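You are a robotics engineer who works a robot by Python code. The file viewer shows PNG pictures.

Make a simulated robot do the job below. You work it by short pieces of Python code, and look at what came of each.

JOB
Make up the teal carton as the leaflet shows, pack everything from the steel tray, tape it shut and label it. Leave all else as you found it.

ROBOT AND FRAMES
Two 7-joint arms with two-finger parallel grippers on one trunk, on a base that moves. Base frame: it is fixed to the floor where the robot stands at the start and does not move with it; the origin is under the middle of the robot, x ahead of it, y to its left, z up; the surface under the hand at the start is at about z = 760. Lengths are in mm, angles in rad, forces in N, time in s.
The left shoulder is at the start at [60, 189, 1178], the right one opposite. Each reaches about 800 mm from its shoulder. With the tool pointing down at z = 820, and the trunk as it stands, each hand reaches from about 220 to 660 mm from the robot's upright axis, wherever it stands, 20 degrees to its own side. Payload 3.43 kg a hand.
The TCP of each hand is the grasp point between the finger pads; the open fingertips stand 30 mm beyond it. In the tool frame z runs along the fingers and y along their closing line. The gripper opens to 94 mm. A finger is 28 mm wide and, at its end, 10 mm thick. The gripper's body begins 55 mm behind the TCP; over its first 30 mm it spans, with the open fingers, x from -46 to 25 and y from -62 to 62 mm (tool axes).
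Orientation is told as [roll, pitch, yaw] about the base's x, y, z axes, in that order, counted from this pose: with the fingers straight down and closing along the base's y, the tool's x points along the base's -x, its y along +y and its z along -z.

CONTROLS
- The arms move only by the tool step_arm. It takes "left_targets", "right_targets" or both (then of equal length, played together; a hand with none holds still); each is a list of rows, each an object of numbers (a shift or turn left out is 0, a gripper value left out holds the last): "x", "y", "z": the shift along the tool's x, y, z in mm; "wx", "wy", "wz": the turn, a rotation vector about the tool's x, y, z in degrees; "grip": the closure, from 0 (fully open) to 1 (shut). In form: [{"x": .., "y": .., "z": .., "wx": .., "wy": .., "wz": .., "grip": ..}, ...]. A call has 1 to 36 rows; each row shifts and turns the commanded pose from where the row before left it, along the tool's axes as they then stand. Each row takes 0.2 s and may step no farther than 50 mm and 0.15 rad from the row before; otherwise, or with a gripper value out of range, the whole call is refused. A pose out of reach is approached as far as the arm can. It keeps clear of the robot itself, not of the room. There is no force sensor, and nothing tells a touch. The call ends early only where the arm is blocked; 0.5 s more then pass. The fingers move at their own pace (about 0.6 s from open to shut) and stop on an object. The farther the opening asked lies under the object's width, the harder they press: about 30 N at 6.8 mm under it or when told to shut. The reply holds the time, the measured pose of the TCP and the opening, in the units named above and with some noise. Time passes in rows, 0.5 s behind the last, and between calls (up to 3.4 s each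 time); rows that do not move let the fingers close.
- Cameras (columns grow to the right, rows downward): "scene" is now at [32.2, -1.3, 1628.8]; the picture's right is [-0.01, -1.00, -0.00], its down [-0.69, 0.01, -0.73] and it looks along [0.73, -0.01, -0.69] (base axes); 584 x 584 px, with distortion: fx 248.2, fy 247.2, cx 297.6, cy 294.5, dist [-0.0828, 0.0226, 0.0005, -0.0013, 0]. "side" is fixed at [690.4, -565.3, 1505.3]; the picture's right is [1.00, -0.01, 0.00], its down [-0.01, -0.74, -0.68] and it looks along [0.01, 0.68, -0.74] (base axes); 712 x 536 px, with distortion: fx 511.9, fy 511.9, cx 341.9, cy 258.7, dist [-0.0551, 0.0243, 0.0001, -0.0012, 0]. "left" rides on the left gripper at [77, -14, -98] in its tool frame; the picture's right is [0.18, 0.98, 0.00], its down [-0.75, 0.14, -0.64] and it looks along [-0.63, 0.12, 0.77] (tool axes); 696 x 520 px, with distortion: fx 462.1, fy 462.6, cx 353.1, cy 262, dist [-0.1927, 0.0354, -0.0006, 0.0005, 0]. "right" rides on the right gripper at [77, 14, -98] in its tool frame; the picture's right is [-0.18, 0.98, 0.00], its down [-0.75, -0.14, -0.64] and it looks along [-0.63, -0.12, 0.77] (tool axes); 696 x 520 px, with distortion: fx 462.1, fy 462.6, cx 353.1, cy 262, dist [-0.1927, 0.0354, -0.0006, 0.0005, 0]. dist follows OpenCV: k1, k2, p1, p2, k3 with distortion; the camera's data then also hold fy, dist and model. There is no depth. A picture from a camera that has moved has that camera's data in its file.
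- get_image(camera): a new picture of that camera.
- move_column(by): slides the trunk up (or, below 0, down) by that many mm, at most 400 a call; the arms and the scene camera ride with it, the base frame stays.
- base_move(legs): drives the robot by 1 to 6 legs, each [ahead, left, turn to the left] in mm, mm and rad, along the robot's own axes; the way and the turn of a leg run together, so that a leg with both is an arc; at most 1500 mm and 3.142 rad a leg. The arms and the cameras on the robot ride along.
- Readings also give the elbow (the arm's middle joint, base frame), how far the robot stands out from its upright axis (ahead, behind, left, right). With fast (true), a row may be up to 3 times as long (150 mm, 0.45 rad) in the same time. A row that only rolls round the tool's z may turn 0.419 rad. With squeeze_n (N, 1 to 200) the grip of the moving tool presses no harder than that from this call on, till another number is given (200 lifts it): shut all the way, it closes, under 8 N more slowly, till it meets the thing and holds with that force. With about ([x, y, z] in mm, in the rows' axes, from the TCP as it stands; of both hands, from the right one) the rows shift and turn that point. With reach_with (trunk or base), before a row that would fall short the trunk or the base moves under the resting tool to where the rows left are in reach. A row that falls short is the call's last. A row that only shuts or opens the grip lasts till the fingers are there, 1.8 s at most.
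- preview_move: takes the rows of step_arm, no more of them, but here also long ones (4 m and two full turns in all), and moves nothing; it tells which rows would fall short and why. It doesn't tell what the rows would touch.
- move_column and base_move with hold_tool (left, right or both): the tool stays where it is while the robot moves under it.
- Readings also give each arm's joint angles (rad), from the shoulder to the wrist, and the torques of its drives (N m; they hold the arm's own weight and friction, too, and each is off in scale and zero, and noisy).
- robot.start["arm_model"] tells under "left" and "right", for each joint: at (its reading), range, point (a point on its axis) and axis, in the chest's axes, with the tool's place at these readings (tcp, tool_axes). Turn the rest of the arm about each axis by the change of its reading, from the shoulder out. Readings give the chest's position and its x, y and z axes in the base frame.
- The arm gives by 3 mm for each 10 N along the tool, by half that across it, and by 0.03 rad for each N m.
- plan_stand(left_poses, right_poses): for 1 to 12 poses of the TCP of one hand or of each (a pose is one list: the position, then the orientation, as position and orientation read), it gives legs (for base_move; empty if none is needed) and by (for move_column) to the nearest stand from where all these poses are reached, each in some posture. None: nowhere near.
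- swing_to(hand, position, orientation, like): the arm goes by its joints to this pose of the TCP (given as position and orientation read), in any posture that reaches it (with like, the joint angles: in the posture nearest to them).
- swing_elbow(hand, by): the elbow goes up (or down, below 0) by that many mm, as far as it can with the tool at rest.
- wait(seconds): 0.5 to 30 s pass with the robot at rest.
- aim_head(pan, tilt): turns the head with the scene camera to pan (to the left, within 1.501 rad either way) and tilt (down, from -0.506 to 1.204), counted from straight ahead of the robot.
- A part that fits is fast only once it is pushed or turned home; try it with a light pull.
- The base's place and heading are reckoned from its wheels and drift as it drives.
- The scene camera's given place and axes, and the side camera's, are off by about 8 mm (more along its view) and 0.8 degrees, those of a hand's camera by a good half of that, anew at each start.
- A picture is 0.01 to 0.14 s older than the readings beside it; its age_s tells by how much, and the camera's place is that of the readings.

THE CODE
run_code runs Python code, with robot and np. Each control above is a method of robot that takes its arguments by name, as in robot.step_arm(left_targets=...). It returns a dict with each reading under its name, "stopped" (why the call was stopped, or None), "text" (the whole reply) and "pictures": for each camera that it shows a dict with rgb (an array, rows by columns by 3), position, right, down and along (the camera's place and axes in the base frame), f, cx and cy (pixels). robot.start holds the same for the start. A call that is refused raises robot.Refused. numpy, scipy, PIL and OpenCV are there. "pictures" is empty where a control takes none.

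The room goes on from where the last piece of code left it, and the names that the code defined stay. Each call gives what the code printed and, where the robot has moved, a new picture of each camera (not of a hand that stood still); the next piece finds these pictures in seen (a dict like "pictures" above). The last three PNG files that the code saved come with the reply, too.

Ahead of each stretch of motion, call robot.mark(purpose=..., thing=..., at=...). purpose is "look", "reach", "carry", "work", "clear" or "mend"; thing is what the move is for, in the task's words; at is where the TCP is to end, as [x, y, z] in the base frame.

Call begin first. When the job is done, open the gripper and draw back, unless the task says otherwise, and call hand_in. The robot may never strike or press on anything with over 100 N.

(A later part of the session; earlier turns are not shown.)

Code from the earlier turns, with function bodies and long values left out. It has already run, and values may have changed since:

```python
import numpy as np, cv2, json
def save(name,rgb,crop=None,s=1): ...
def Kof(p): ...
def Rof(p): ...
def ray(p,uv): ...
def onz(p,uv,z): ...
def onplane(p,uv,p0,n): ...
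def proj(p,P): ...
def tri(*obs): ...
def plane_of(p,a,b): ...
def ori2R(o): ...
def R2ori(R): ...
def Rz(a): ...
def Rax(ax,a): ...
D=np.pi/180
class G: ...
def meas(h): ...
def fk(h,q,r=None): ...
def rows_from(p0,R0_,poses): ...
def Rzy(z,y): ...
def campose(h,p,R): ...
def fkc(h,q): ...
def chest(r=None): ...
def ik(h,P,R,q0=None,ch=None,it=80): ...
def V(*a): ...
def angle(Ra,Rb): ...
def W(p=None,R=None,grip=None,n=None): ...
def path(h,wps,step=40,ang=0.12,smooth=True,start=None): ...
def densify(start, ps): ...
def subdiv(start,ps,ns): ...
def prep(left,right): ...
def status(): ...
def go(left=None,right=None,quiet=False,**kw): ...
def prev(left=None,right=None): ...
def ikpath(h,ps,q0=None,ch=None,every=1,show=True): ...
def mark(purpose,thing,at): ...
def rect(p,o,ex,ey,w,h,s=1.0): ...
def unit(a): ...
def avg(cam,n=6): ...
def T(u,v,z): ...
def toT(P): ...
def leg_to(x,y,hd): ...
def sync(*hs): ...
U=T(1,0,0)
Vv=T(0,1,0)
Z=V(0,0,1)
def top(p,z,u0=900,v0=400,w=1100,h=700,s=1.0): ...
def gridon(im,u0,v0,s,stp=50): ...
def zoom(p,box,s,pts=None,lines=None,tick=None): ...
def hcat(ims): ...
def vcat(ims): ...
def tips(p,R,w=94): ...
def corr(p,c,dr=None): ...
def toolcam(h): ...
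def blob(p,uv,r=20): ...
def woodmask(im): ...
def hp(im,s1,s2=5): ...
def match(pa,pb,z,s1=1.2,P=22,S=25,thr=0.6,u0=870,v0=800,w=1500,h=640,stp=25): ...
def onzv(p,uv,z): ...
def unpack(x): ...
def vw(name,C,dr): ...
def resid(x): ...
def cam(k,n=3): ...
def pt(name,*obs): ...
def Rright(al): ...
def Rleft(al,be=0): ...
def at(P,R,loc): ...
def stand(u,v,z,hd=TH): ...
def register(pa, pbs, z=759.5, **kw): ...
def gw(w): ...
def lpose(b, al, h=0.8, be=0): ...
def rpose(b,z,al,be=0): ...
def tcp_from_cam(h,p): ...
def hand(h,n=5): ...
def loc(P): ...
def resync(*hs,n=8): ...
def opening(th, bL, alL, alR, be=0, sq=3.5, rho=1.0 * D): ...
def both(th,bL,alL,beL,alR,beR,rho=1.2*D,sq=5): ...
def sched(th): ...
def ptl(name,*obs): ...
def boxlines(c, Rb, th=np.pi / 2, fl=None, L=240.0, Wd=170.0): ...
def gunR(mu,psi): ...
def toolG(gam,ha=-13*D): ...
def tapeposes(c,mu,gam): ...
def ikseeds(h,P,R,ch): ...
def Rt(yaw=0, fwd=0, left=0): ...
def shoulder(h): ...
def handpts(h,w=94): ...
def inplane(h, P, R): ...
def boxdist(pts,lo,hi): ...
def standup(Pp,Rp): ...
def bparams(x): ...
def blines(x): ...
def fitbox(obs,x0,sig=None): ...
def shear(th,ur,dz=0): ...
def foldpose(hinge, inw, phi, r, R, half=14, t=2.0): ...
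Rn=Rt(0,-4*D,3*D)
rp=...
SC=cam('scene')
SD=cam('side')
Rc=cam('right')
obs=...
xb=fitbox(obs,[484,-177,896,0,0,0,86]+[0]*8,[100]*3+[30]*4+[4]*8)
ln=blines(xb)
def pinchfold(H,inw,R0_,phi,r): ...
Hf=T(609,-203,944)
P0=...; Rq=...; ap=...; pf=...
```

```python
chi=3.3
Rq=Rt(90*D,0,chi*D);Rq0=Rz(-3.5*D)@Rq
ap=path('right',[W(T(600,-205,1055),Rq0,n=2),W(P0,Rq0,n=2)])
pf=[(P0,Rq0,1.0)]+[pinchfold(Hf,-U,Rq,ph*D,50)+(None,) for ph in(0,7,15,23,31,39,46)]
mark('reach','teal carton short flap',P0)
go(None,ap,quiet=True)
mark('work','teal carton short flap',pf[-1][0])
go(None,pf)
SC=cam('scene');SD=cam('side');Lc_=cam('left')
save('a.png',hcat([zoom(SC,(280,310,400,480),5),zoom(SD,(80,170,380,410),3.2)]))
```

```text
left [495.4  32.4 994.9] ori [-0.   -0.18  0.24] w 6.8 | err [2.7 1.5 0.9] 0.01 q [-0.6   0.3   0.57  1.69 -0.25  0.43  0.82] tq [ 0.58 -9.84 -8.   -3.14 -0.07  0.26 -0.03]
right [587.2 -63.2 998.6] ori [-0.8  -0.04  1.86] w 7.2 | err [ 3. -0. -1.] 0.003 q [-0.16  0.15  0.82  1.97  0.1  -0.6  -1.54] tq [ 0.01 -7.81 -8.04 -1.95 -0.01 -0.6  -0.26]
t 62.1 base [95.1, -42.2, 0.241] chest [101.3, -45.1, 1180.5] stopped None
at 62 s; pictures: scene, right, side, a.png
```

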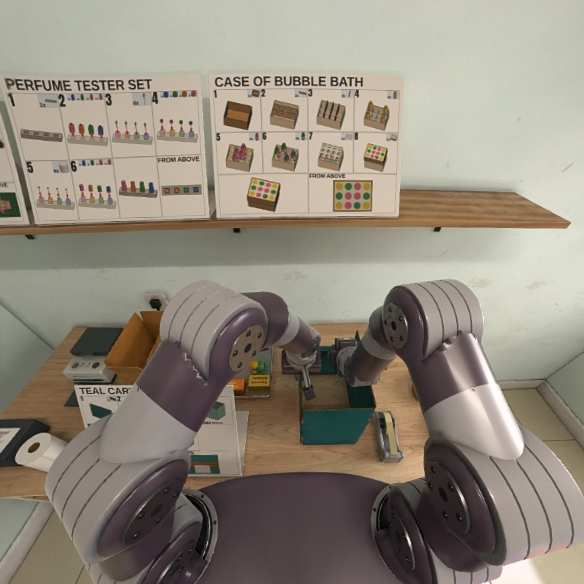

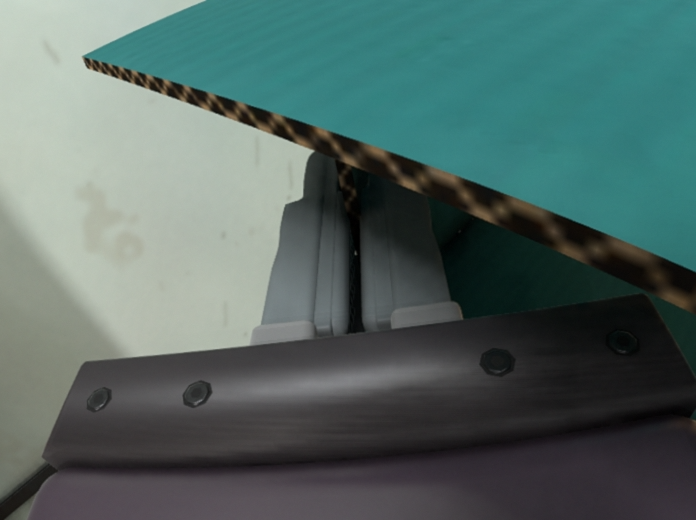

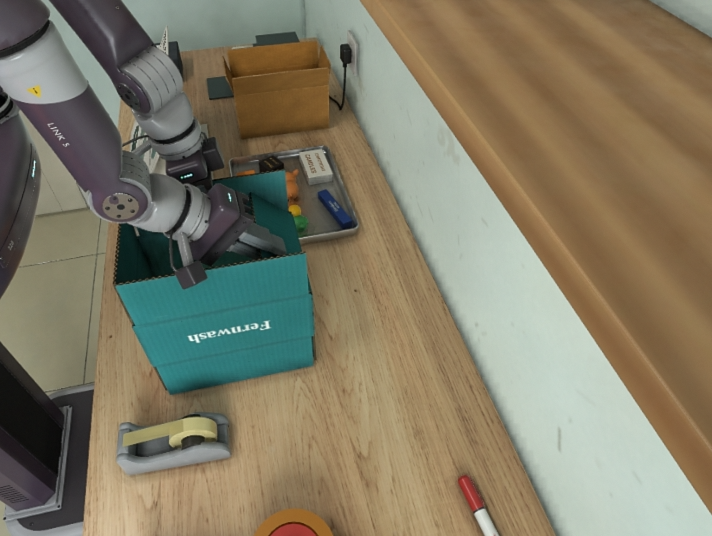

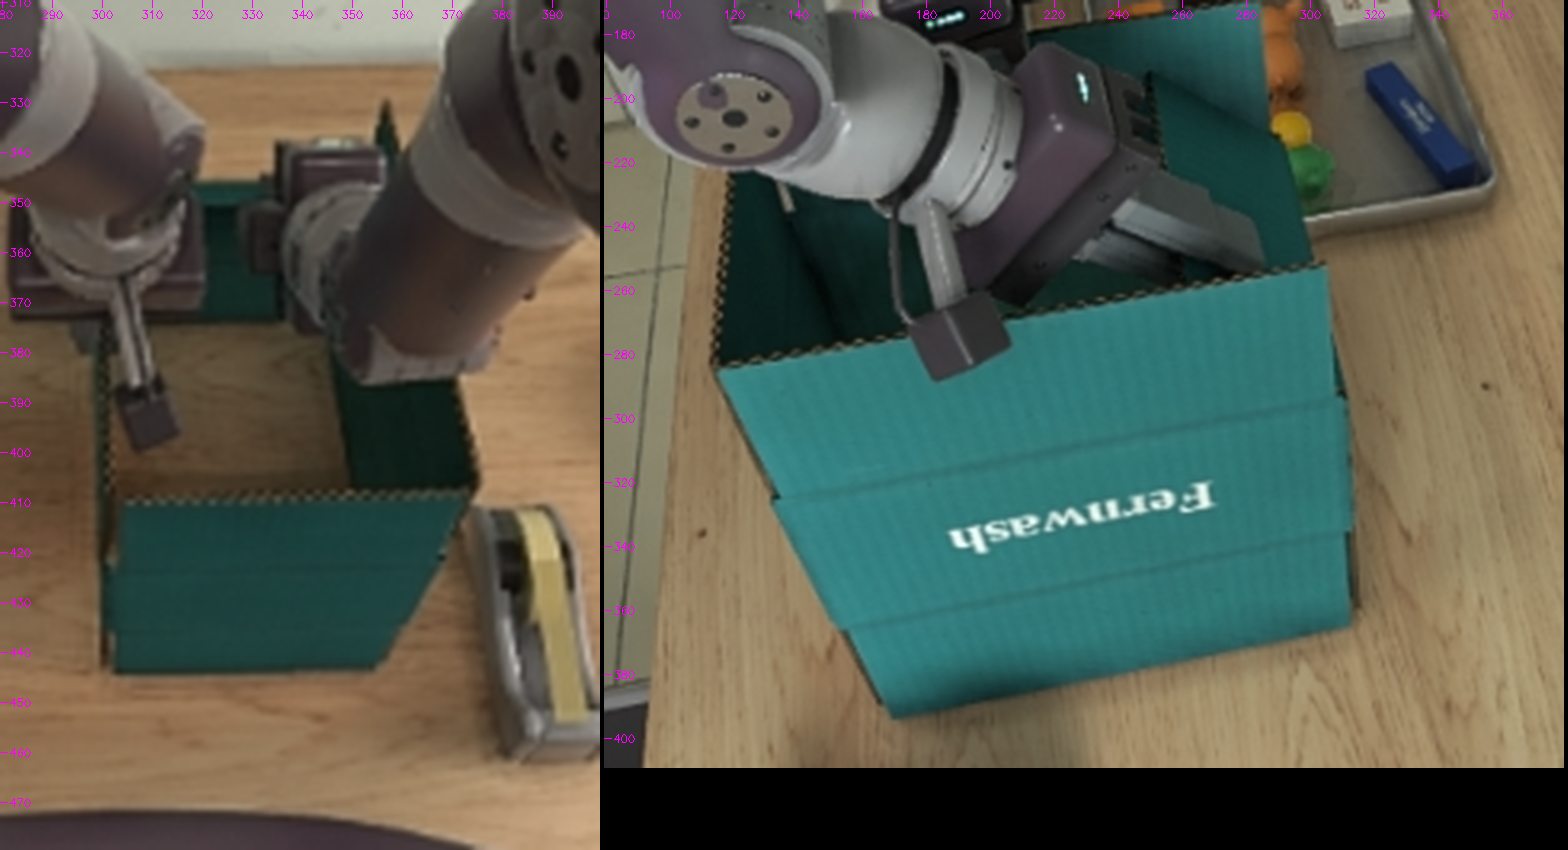

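```python
Lb=dict(Lc_);Lb['rgb']=np.clip(Lc_['rgb'].astype(float)*1.8,0,255).astype(np.uint8)
save('a.png',zoom(Lb,(0,0,500,420),2))
```

```text
at 62 s; pictures: a.png
```

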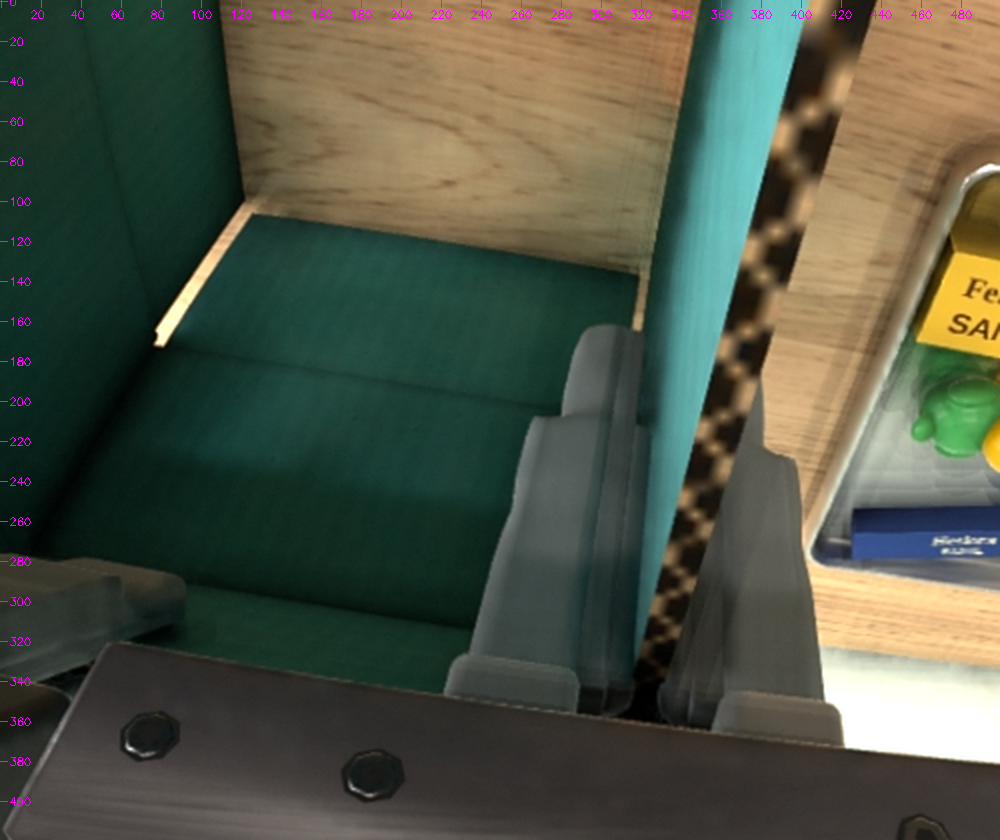

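```python
def pushfold(H,inw,R0_,phi,tilt,w,r,sgn=-1,t=3.5):
    R=Rax(np.cross(Z,inw),tilt)@R0_
    d=np.cos(phi)*Z+np.sin(phi)*inw;n=np.sin(phi)*Z-np.cos(phi)*inw
    a=R@V(0,sgn*w/2,30);b=R@V(0,sgn*(w/2+8),30)
    extra=max(0,(a-b)@n)
    return H+r*d+(t+extra)*n-a,R
tab=[(49,44,15),(52,39,25),(55,33,35),(58,26,44),(62,19,48),(68,12,48),(78,6,48),(90,4,48),(103,4,48)]
ps=[pushfold(Hf,-U,Rq,a*D,b*D,w,50) for a,b,w in tab]
gs=[None]+[gw(w) for _,_,w in tab[:-1]]
ps=[p+(x,) for p,x in zip(ps,gs)]
print([toT(p[0]).round().tolist() for p in ps])
prev(None,ps)
mark('work','teal carton short flap',ps[-1][0])
go(None,ps)
SC=cam('scene');SD=cam('side');Lc_=cam('left')
def bright(p,k=1.8):
    q=dict(p);q['rgb']=(255*(p['rgb']/255.)**(1/k)).astype(np.uint8);return q
save('a.png',hcat([zoom(bright(SC),(280,310,400,480),4),zoom(SD,(80,170,380,410),2.6),zoom(bright(Lc_),(0,100,350,400),1.5)]))
```

```text
[[547.0, -205.0, 996.0], [543.0, -205.0, 993.0], [539.0, -205.0, 991.0], [536.0, -205.0, 991.0], [534.0, -205.0, 991.0], [534.0, -205.0, 990.0], [534.0, -205.0, 985.0], [533.0, -205.0, 976.0], [533.0, -205.0, 966.0]]
9 rows: every row is in reach
left [493.4  33.  994.8] ori [ 0.   -0.18  0.24] w 6.8 | err [0.7 2.1 0.8] 0.01 q [-0.6   0.33  0.5   1.74 -0.25  0.43  0.82] tq [  0.09 -10.27  -7.8   -4.01  -0.14  -0.37   0.29]
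right [568.8 -68.8 965.8] ori [-0.08 -0.05  1.82] w 48.5 | err [1.9 0.5 0.2] 0.013 q [-0.11  0.35  0.63  1.62  0.09  0.46 -1.55] tq [-0.28 -7.97 -6.38 -1.07  0.05  0.22  0.01]
t 64.6 base [95.0, -42.2, 0.241] chest [100.3, -45.0, 1175.8] stopped None
at 65 s; pictures: scene, right, side, a.png
```

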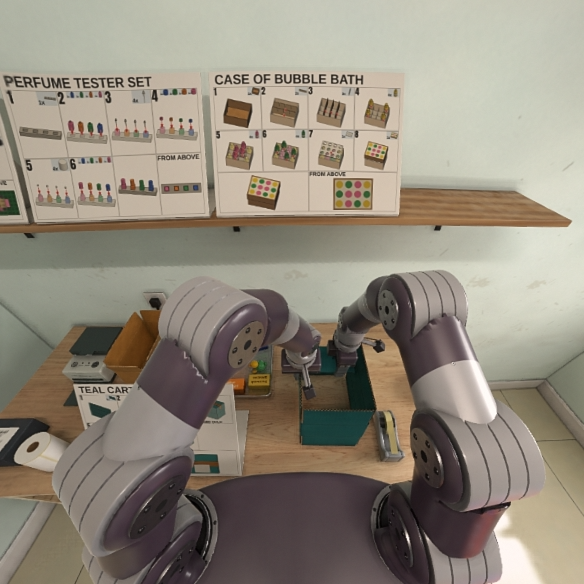

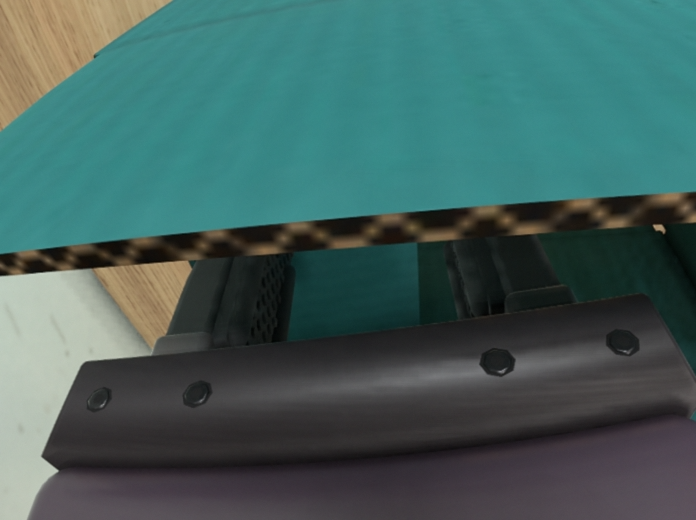

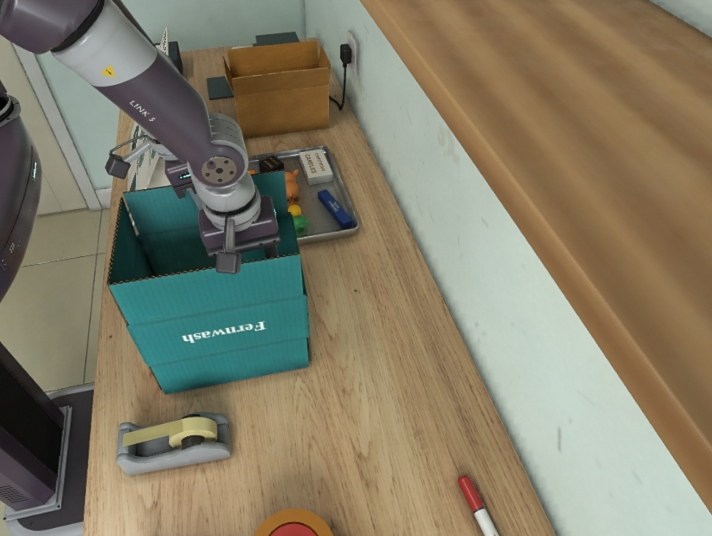

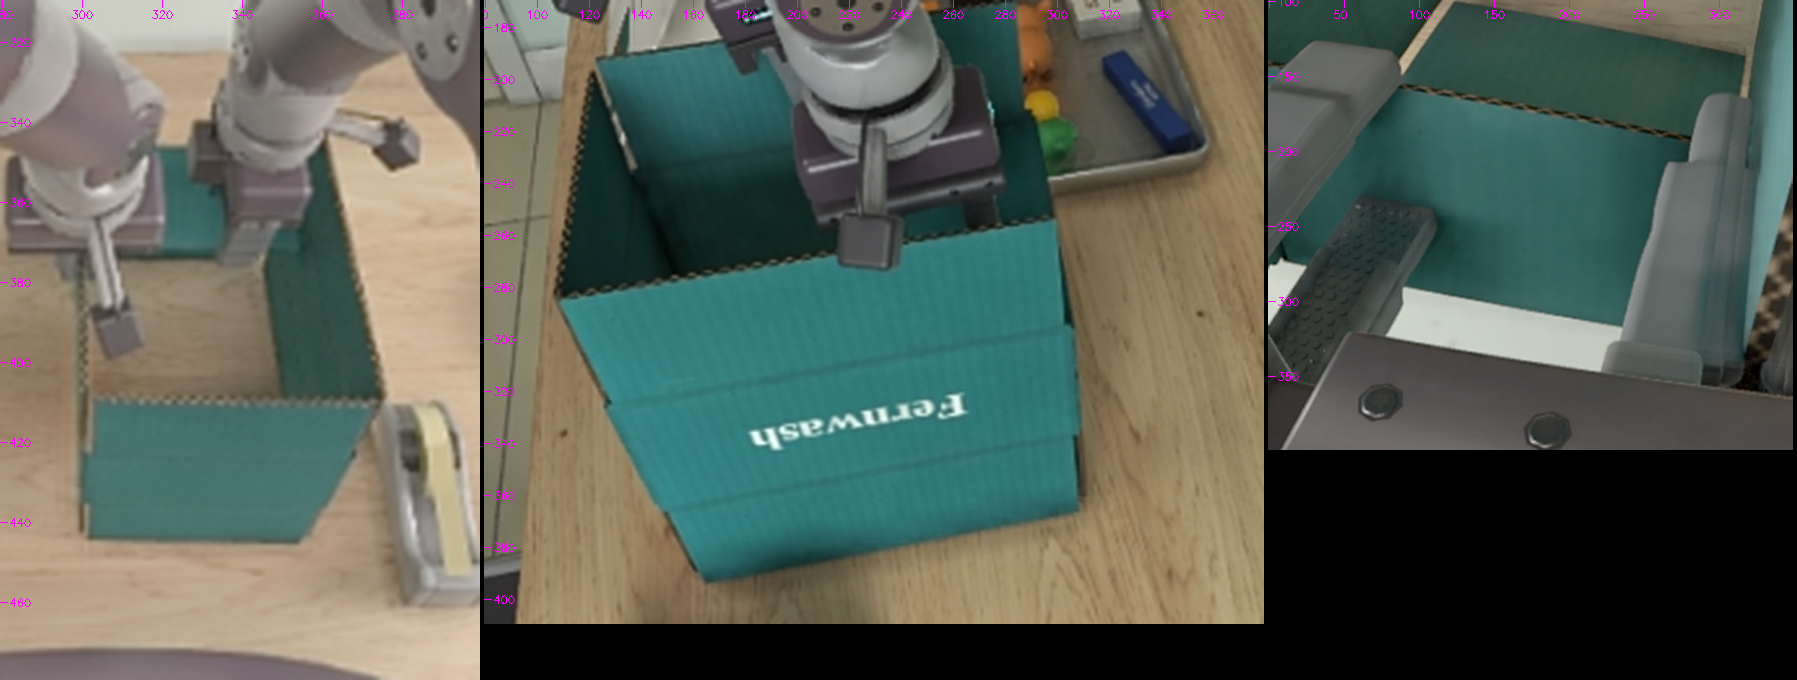

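```python
ps=[pushfold(Hf,-U,Rq,a*D,4*D,48,r)+(None,) for a,r in[(112,50),(121,50)]]
mark('work','teal carton short flap',ps[-1][0])
go(None,ps)
SD=cam('side');Lc_=cam('left')
save('a.png',hcat([zoom(SD,(80,170,380,410),2.6),zoom(bright(Lc_),(0,60,350,400),2)]))
```

```text
left [494.8  32.3 995. ] ori [ 0.   -0.18  0.24] w 6.8 | err [2.1 1.4 1. ] 0.01 q [-0.6   0.33  0.5   1.74 -0.25  0.43  0.82] tq [  0.64 -10.49  -7.94  -3.87  -0.3   -0.17   0.27]
right [572.9 -69.4 953.2] ori [-0.08 -0.05  1.82] w 48.8 | err [ 2.8 -0.9  0.6] 0.015 q [-0.11  0.38  0.65  1.6   0.1   0.43 -1.56] tq [ 0.21 -7.44 -6.67 -1.09  0.22  0.52  0.  ]
t 65.4 base [95.1, -42.2, 0.241] chest [100.8, -45.0, 1175.8] stopped None
at 65 s; pictures: scene, right, side, a.png
```

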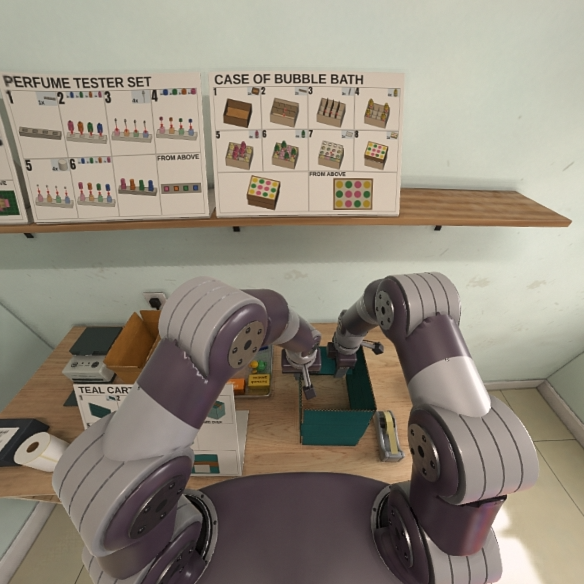

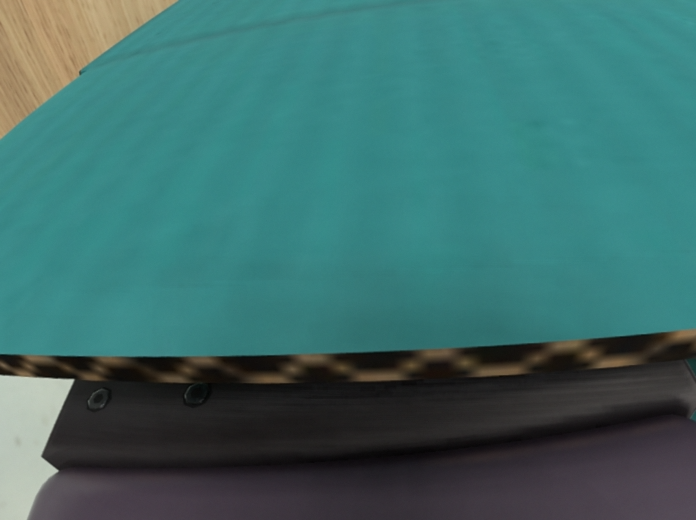

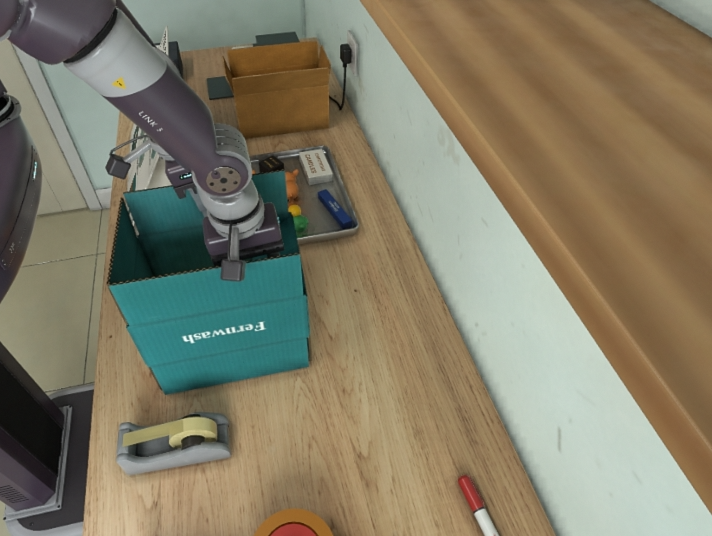

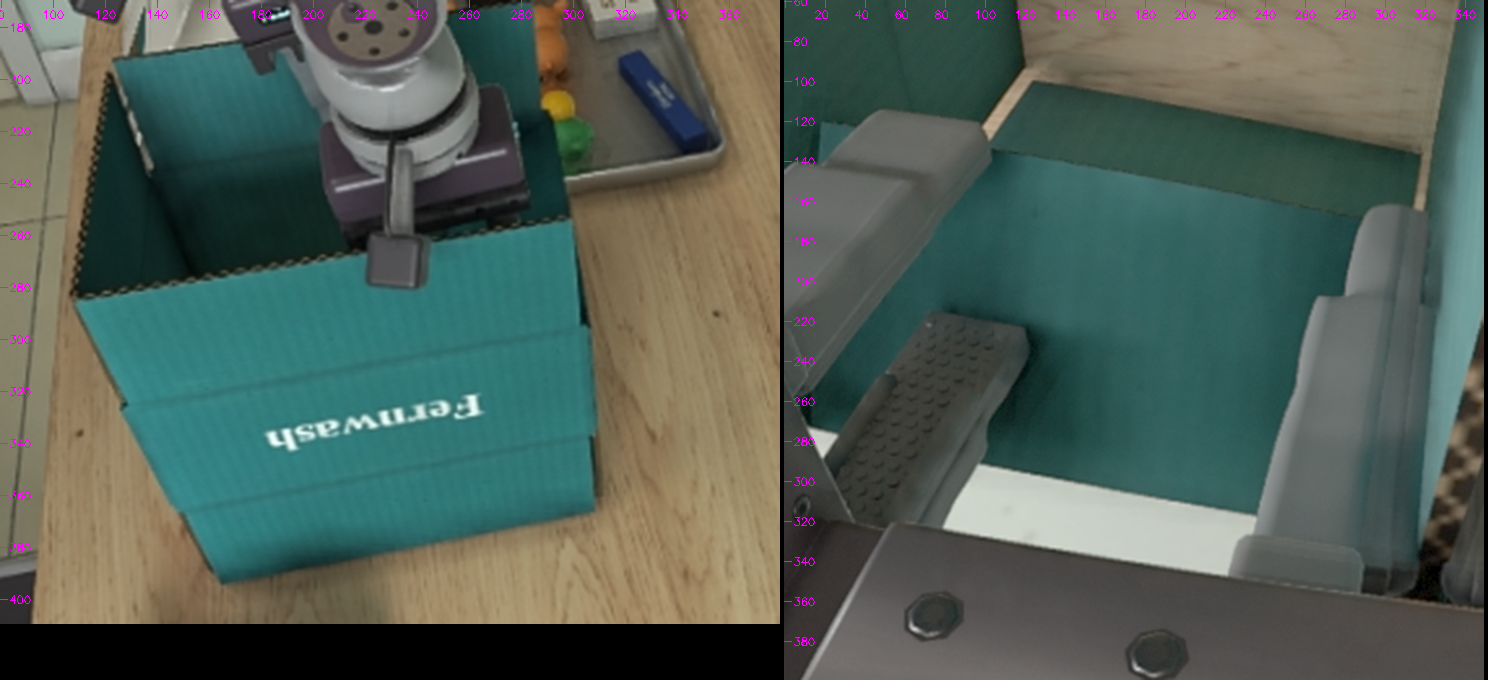

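```python
def flapangle(p,uv,H,inw,ax,Rf=85.):
    # angle of a flap whose free edge passes through the pixel uv
    o,d=ray(p,uv);n=np.cross(d,ax);n/=np.linalg.norm(n)
    ph=np.arange(-30,170,0.25)*D;e=np.array([(H+Rf*(np.cos(a)*Z+np.sin(a)*inw)-o)@n for a in ph])
    return (ph[1:][np.sign(e[1:])!=np.sign(e[:-1])]/D).round(1)
print('now',flapangle(Lc_,(200,151),Hf-2*U,-U,Vv))
ps=[pushfold(Hf,-U,Rq,a*D,4*D,48,r)+(None,) for a,r in[(105,50),(88,50),(70,52)]]
mark('clear','teal carton short flap',ps[-1][0])
go(None,ps)
SD=cam('side');Lc_=cam('left')
save('a.png',hcat([zoom(SD,(80,170,380,410),2.6),zoom(bright(Lc_),(0,60,350,400),2)]))
```

```text
now []
left [494.6  32.7 994.5] ori [ 0.   -0.18  0.24] w 6.8 | err [1.9 1.8 0.5] 0.009 q [-0.6   0.33  0.5   1.74 -0.25  0.43  0.83] tq [ -0.14 -10.22  -7.89  -2.82   0.04   0.17  -0.03]
right [571.1 -70.4 990.2] ori [-0.07 -0.05  1.82] w 48.4 | err [ 2.1 -1.6 -3.1] 0.004 q [-0.11  0.3   0.6   1.63  0.09  0.53 -1.54] tq [  0.4  -10.71  -9.98  -3.29   0.11  -0.14  -0.06]
t 66.5 base [95.1, -42.2, 0.241] chest [101.2, -45.2, 1175.5] stopped None
at 66 s; pictures: scene, right, side, a.png
```

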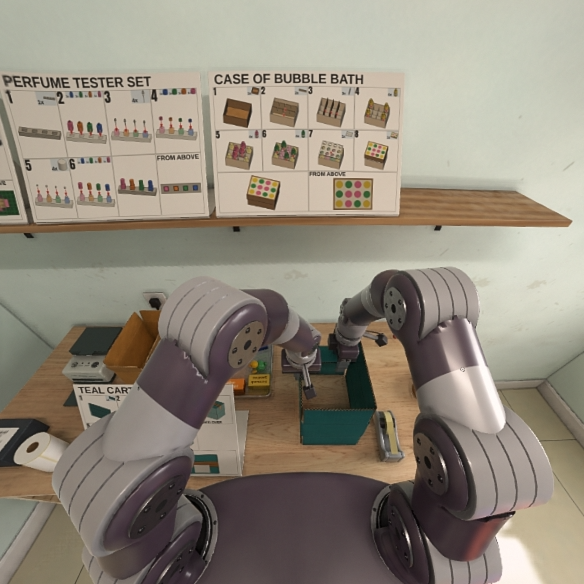

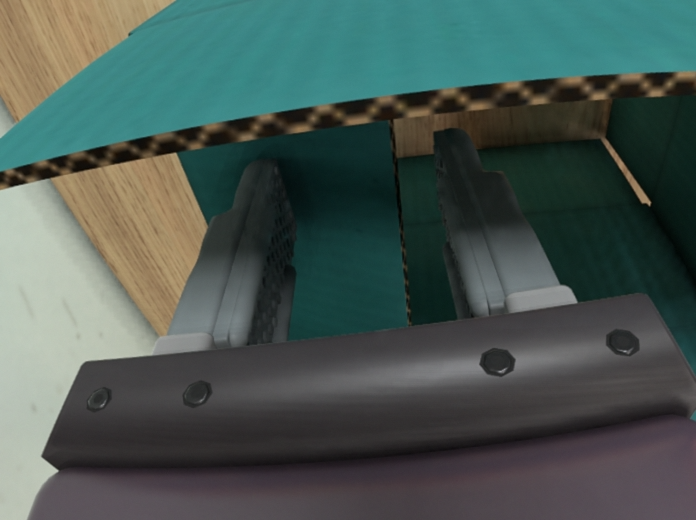

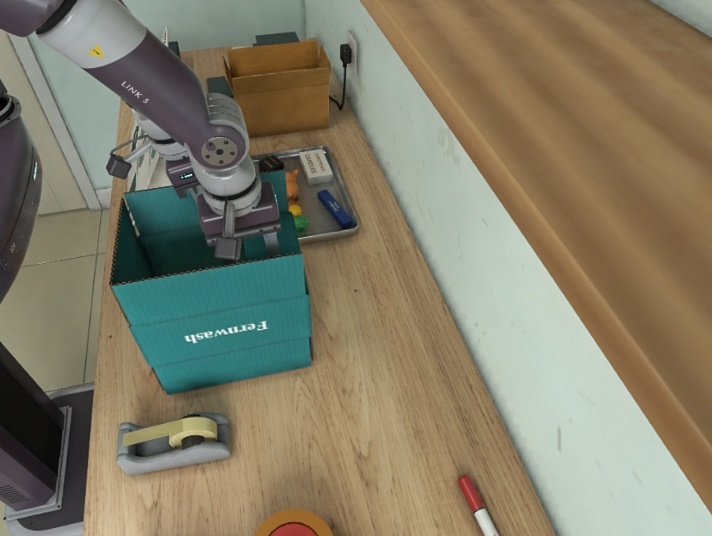

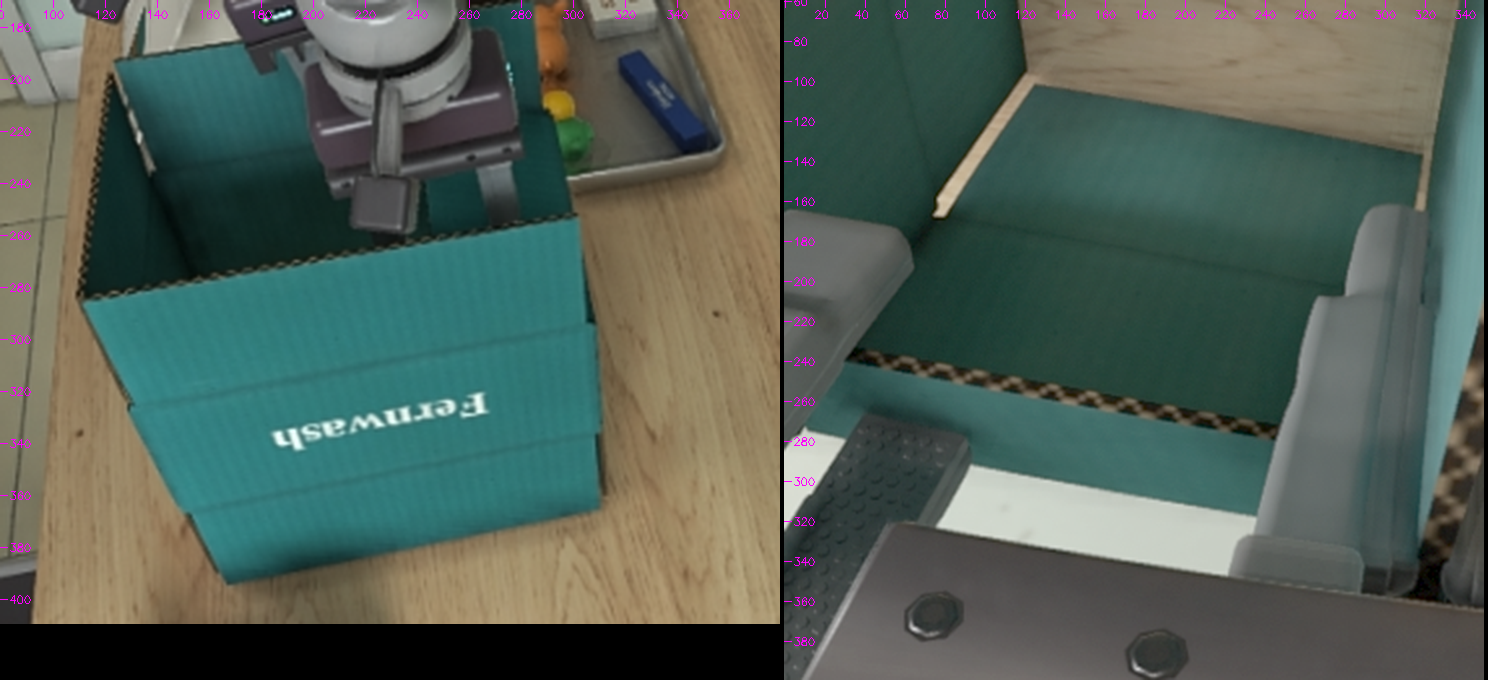

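```python
print('now',flapangle(Lc_,(150,260),Hf-1*U,-U,Vv))
ps=[pushfold(Hf,-U,Rq,a*D,4*D,48,r)+(None,) for a,r in[(95,50),(118,50),(130,50),(138,50)]]
mark('work','teal carton short flap',ps[-1][0])
go(None,ps)
SD=cam('side');Lc_=cam('left')
save('a.png',hcat([zoom(SD,(80,170,380,410),2.6),zoom(bright(Lc_),(0,60,350,400),2)]))
```

```text
now [70.8]
left [494.1  32.8 994.5] ori [ 0.   -0.18  0.24] w 6.8 | err [1.4 1.9 0.5] 0.009 q [-0.6   0.33  0.5   1.74 -0.25  0.43  0.83] tq [-0.38 -9.91 -7.59 -3.33 -0.08  0.15 -0.03]
right [577.3 -67.  937.7] ori [-0.07 -0.05  1.82] w 48.2 | err [ 1.1 -0.  -3.4] 0.008 q [-0.11  0.43  0.65  1.56  0.11  0.42 -1.56] tq [ 0.13 -9.01 -8.51 -2.77  0.18 -0.22 -0.04]
t 67.7 base [95.0, -42.2, 0.241] chest [101.1, -44.7, 1175.7] stopped None
at 68 s; pictures: scene, right, side, a.png
```

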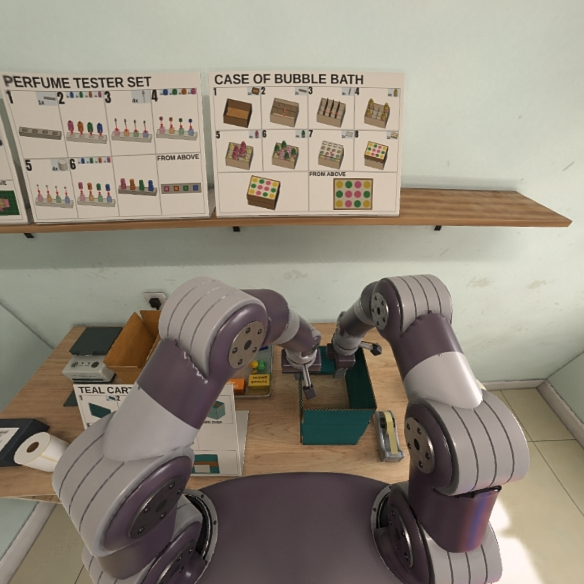

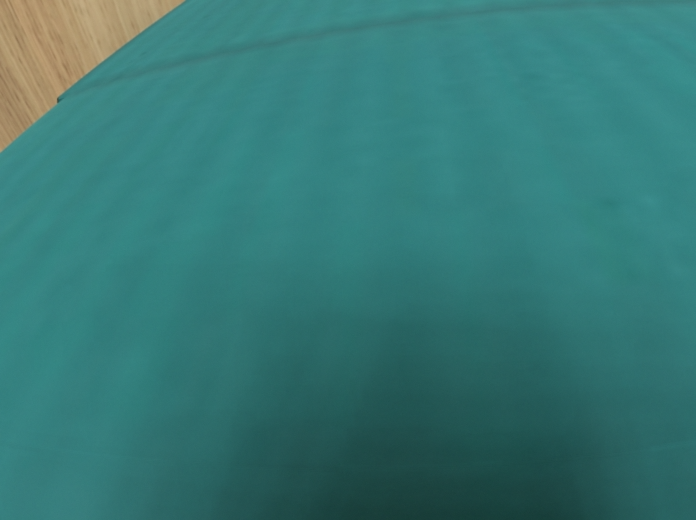

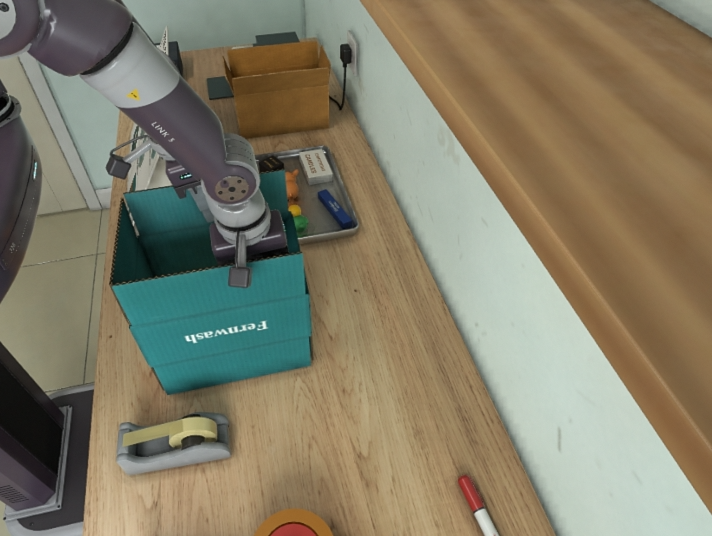

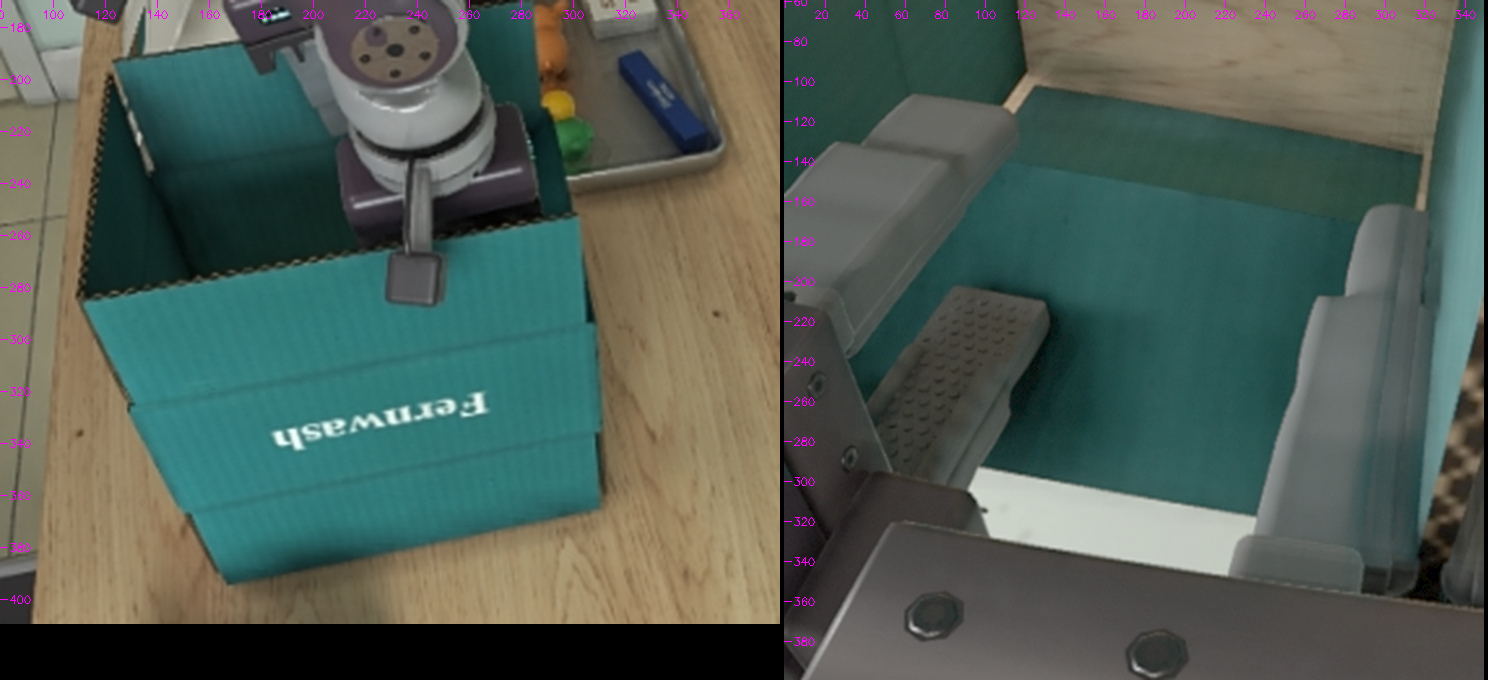

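```python
ps=[pushfold(Hf,-U,Rq,a*D,3*D,48,r)+(None,) for a,r in[(150,45),(150,45)]]
mark('work','teal carton short flap',ps[-1][0])
go(None,ps,quiet=True)
rp=path('right',[W(T(532,-205,985),n=2),W(T(528,-208,1062),n=2),W(T(440,-225,1085),Rt(40*D,0,3*D),grip=1,n=7),W(T(338,-208,1080),Rn,n=6)])
prev(None,rp)
mark('reach','teal carton short flap',rp[-1][0])
go(None,rp)
SD=cam('side');Lc_=cam('left');SC=cam('scene')
save('a.png',hcat([zoom(SD,(80,170,380,410),2.6),zoom(bright(Lc_),(0,60,350,400),2)]))
```

```text
17 rows: every row is in reach
left [493.8  32.3 994. ] ori [ 0.   -0.18  0.25] w 6.8 | err [1.1 1.4 0. ] 0.01 q [-0.6   0.33  0.53  1.72 -0.26  0.42  0.83] tq [ -0.2  -10.46  -7.55  -3.37  -0.28   0.06   0.06]
right [ 382.4 -119.9 1077.3] ori [0.05 0.06 0.25] w 0.1 | err [ 4.  -0.1 -2.7] 0.008 q [-0.18 -0.3   0.54  2.27  0.09  0.69  0.1 ] tq [-0.64 -3.7  -7.51 -3.58  0.19 -0.01  0.02]
t 72.1 base [95.1, -42.2, 0.241] chest [100.7, -46.2, 1182.2] stopped None
at 72 s; pictures: scene, right, side, a.png
```

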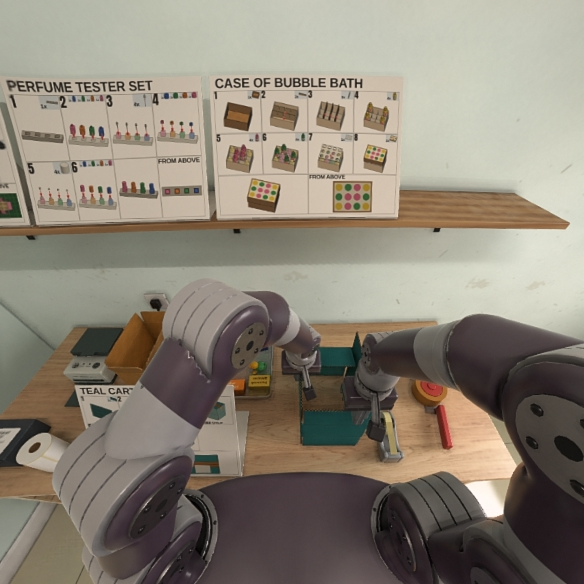

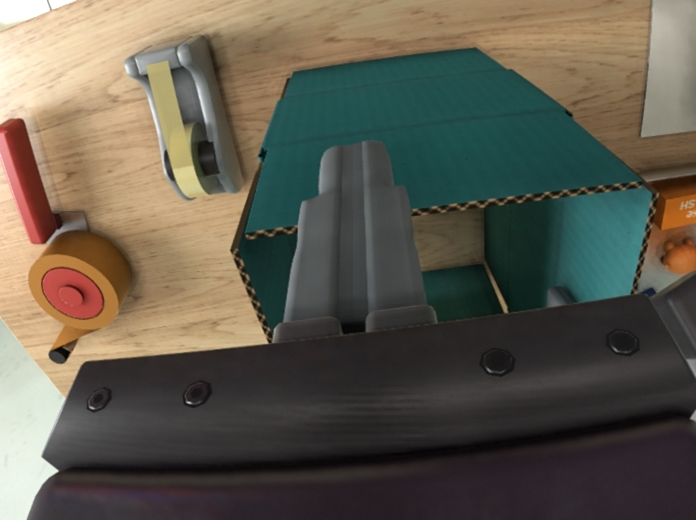

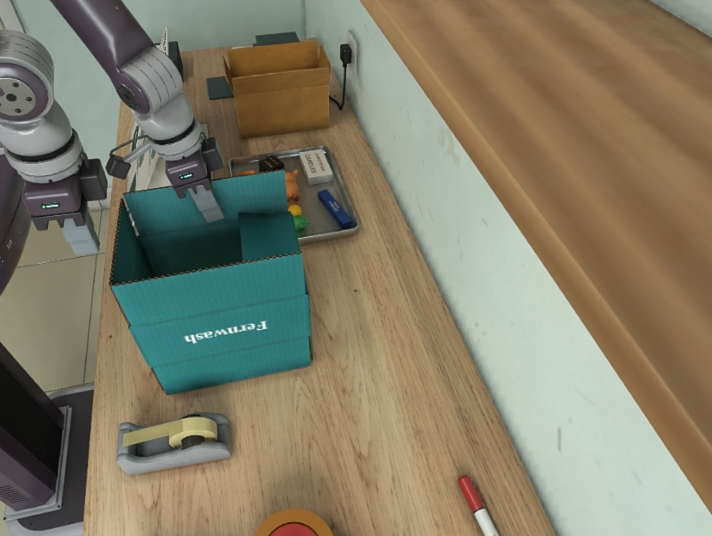

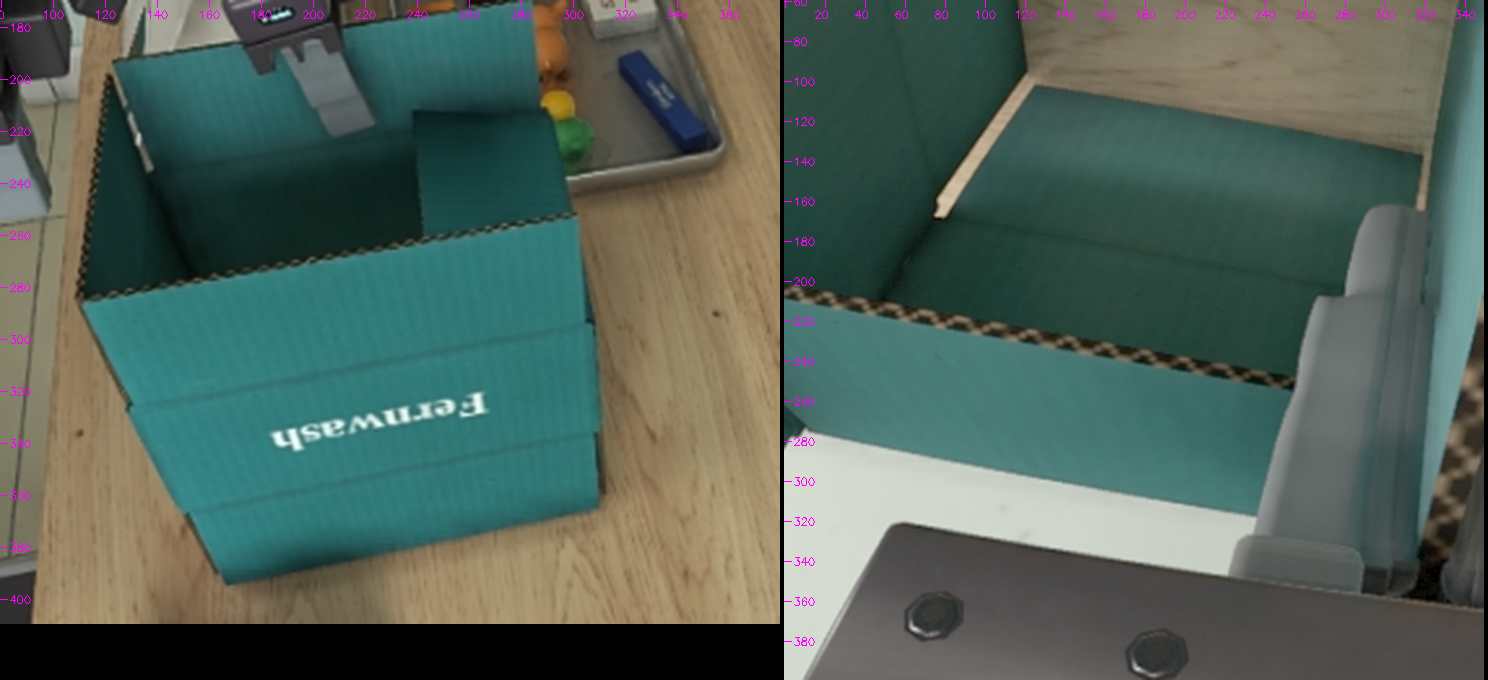

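```python
print('far flap',flapangle(Lc_,(150,234),Hf-1*U,-U,Vv))
Rc=cam('right');print(toT(onz(Rc,(246,237),1029)),toT(onz(Rc,(643,184),1029)))
resync('right')
Hn=T(369,-205,944)
near=[foldpose(Hn,U,ph*D,r,Rn)+(None,) for ph,r in[(-8,64),(8,64),(24,64),(40,64)]]
mark('work','teal carton short flap',near[-1][0])
go(None,path('right',[W(near[0][0],n=2)])+near[1:])
SD=cam('side');SC=cam('scene')
save('a.png',hcat([zoom(SD,(60,150,380,410),2.6),zoom(bright(SC),(280,310,400,480),4)]))
```

```text
far flap [78.]
[ 362.75 -256.71 1029.  ] [ 368.8   -93.49 1029.  ]
left [496.5  32.8 995.5] ori [ 0.   -0.18  0.26] w 6.8 | err [3.8 1.9 1.5] 0.013 q [-0.6   0.34  0.54  1.71 -0.27  0.41  0.85] tq [-1.22 -9.67 -6.87 -2.17 -0.06  0.54 -0.42]
right [ 440.8 -103.2 1029.6] ori [0.05 0.08 0.25] w 0.1 | err [ 0.9 -0.3 -2.1] 0.01 q [-0.14 -0.01  0.61  2.05  0.11  0.57  0.05] tq [-0.28 -7.07 -8.78 -3.98  0.06 -0.82  0.01]
t 73.6 base [95.1, -42.2, 0.241] chest [101.0, -45.9, 1185.7] stopped None
at 74 s; pictures: scene, right, side, a.png
```

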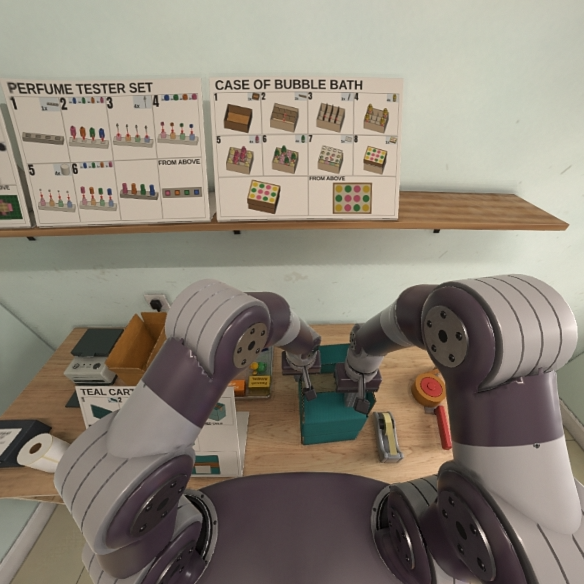

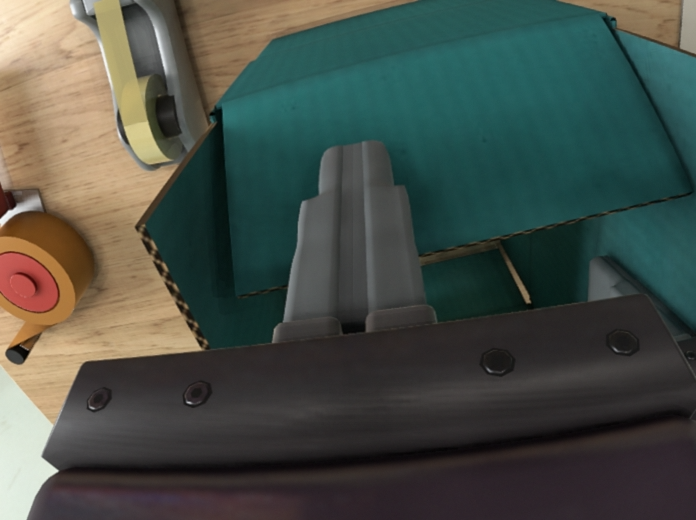

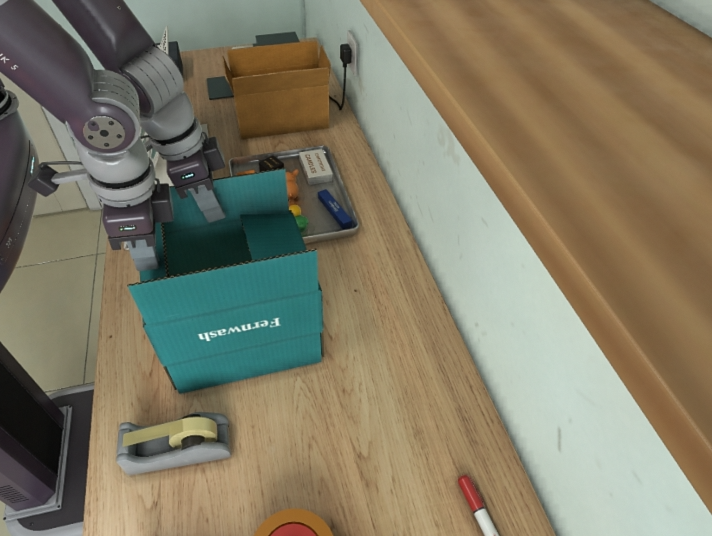

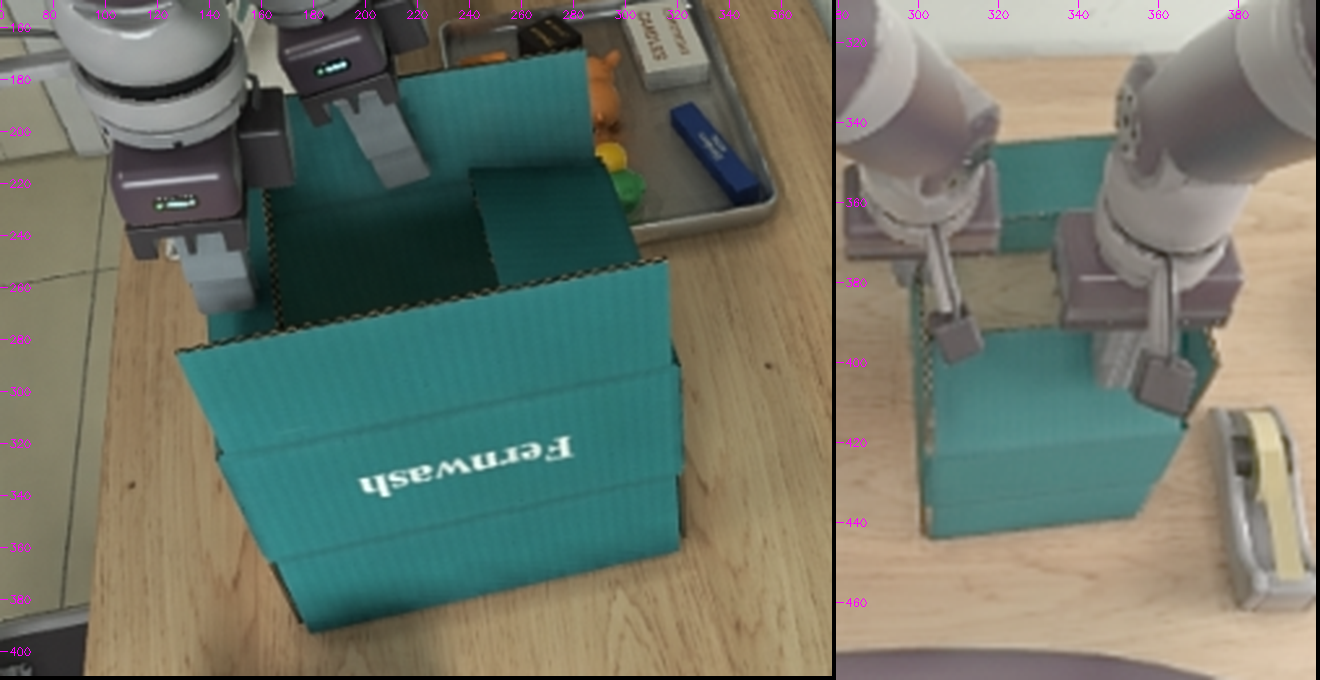

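```python
Hn=T(370,-200,944)
near=[foldpose(Hn,U,ph*D,r,Rn)+(None,) for ph,r in[(56,63),(72,62),(88,60),(104,57),(120,54),(136,50),(150,48),(150,48)]]
print([toT(p[0]).round().tolist() for p in near])
prev(None,near)
mark('work','teal carton short flap',near[-1][0])
go(None,near[:5])
SD=cam('side');SC=cam('scene')
save('a.png',hcat([zoom(SD,(60,150,380,410),2.6),zoom(bright(SC),(280,310,400,480),4)]))
```

```text
[[418.0, -202.0, 1018.0], [429.0, -202.0, 1000.0], [432.0, -202.0, 980.0], [429.0, -202.0, 965.0], [423.0, -202.0, 954.0], [415.0, -202.0, 946.0], [408.0, -202.0, 939.0], [408.0, -202.0, 939.0]]
8 rows: every row is in reach
left [493.7  34.  994. ] ori [ 0.   -0.18  0.24] w 6.8 | err [1.  3.1 0. ] 0.008 q [-0.6   0.34  0.54  1.72 -0.26  0.41  0.84] tq [-0.69 -9.73 -7.38 -3.4   0.    0.01 -0.06]
right [460.  -91.4 954.8] ori [0.05 0.07 0.25] w 0.1 | err [0.6 1.5 0.5] 0.006 q [-0.16  0.21  0.72  1.91  0.16  0.37  0.01] tq [-0.82 -7.29 -6.91 -0.94  0.31  0.19 -0.01]
t 74.9 base [95.1, -42.2, 0.241] chest [101.3, -45.9, 1185.7] stopped None
at 75 s; pictures: scene, right, side, a.png
```

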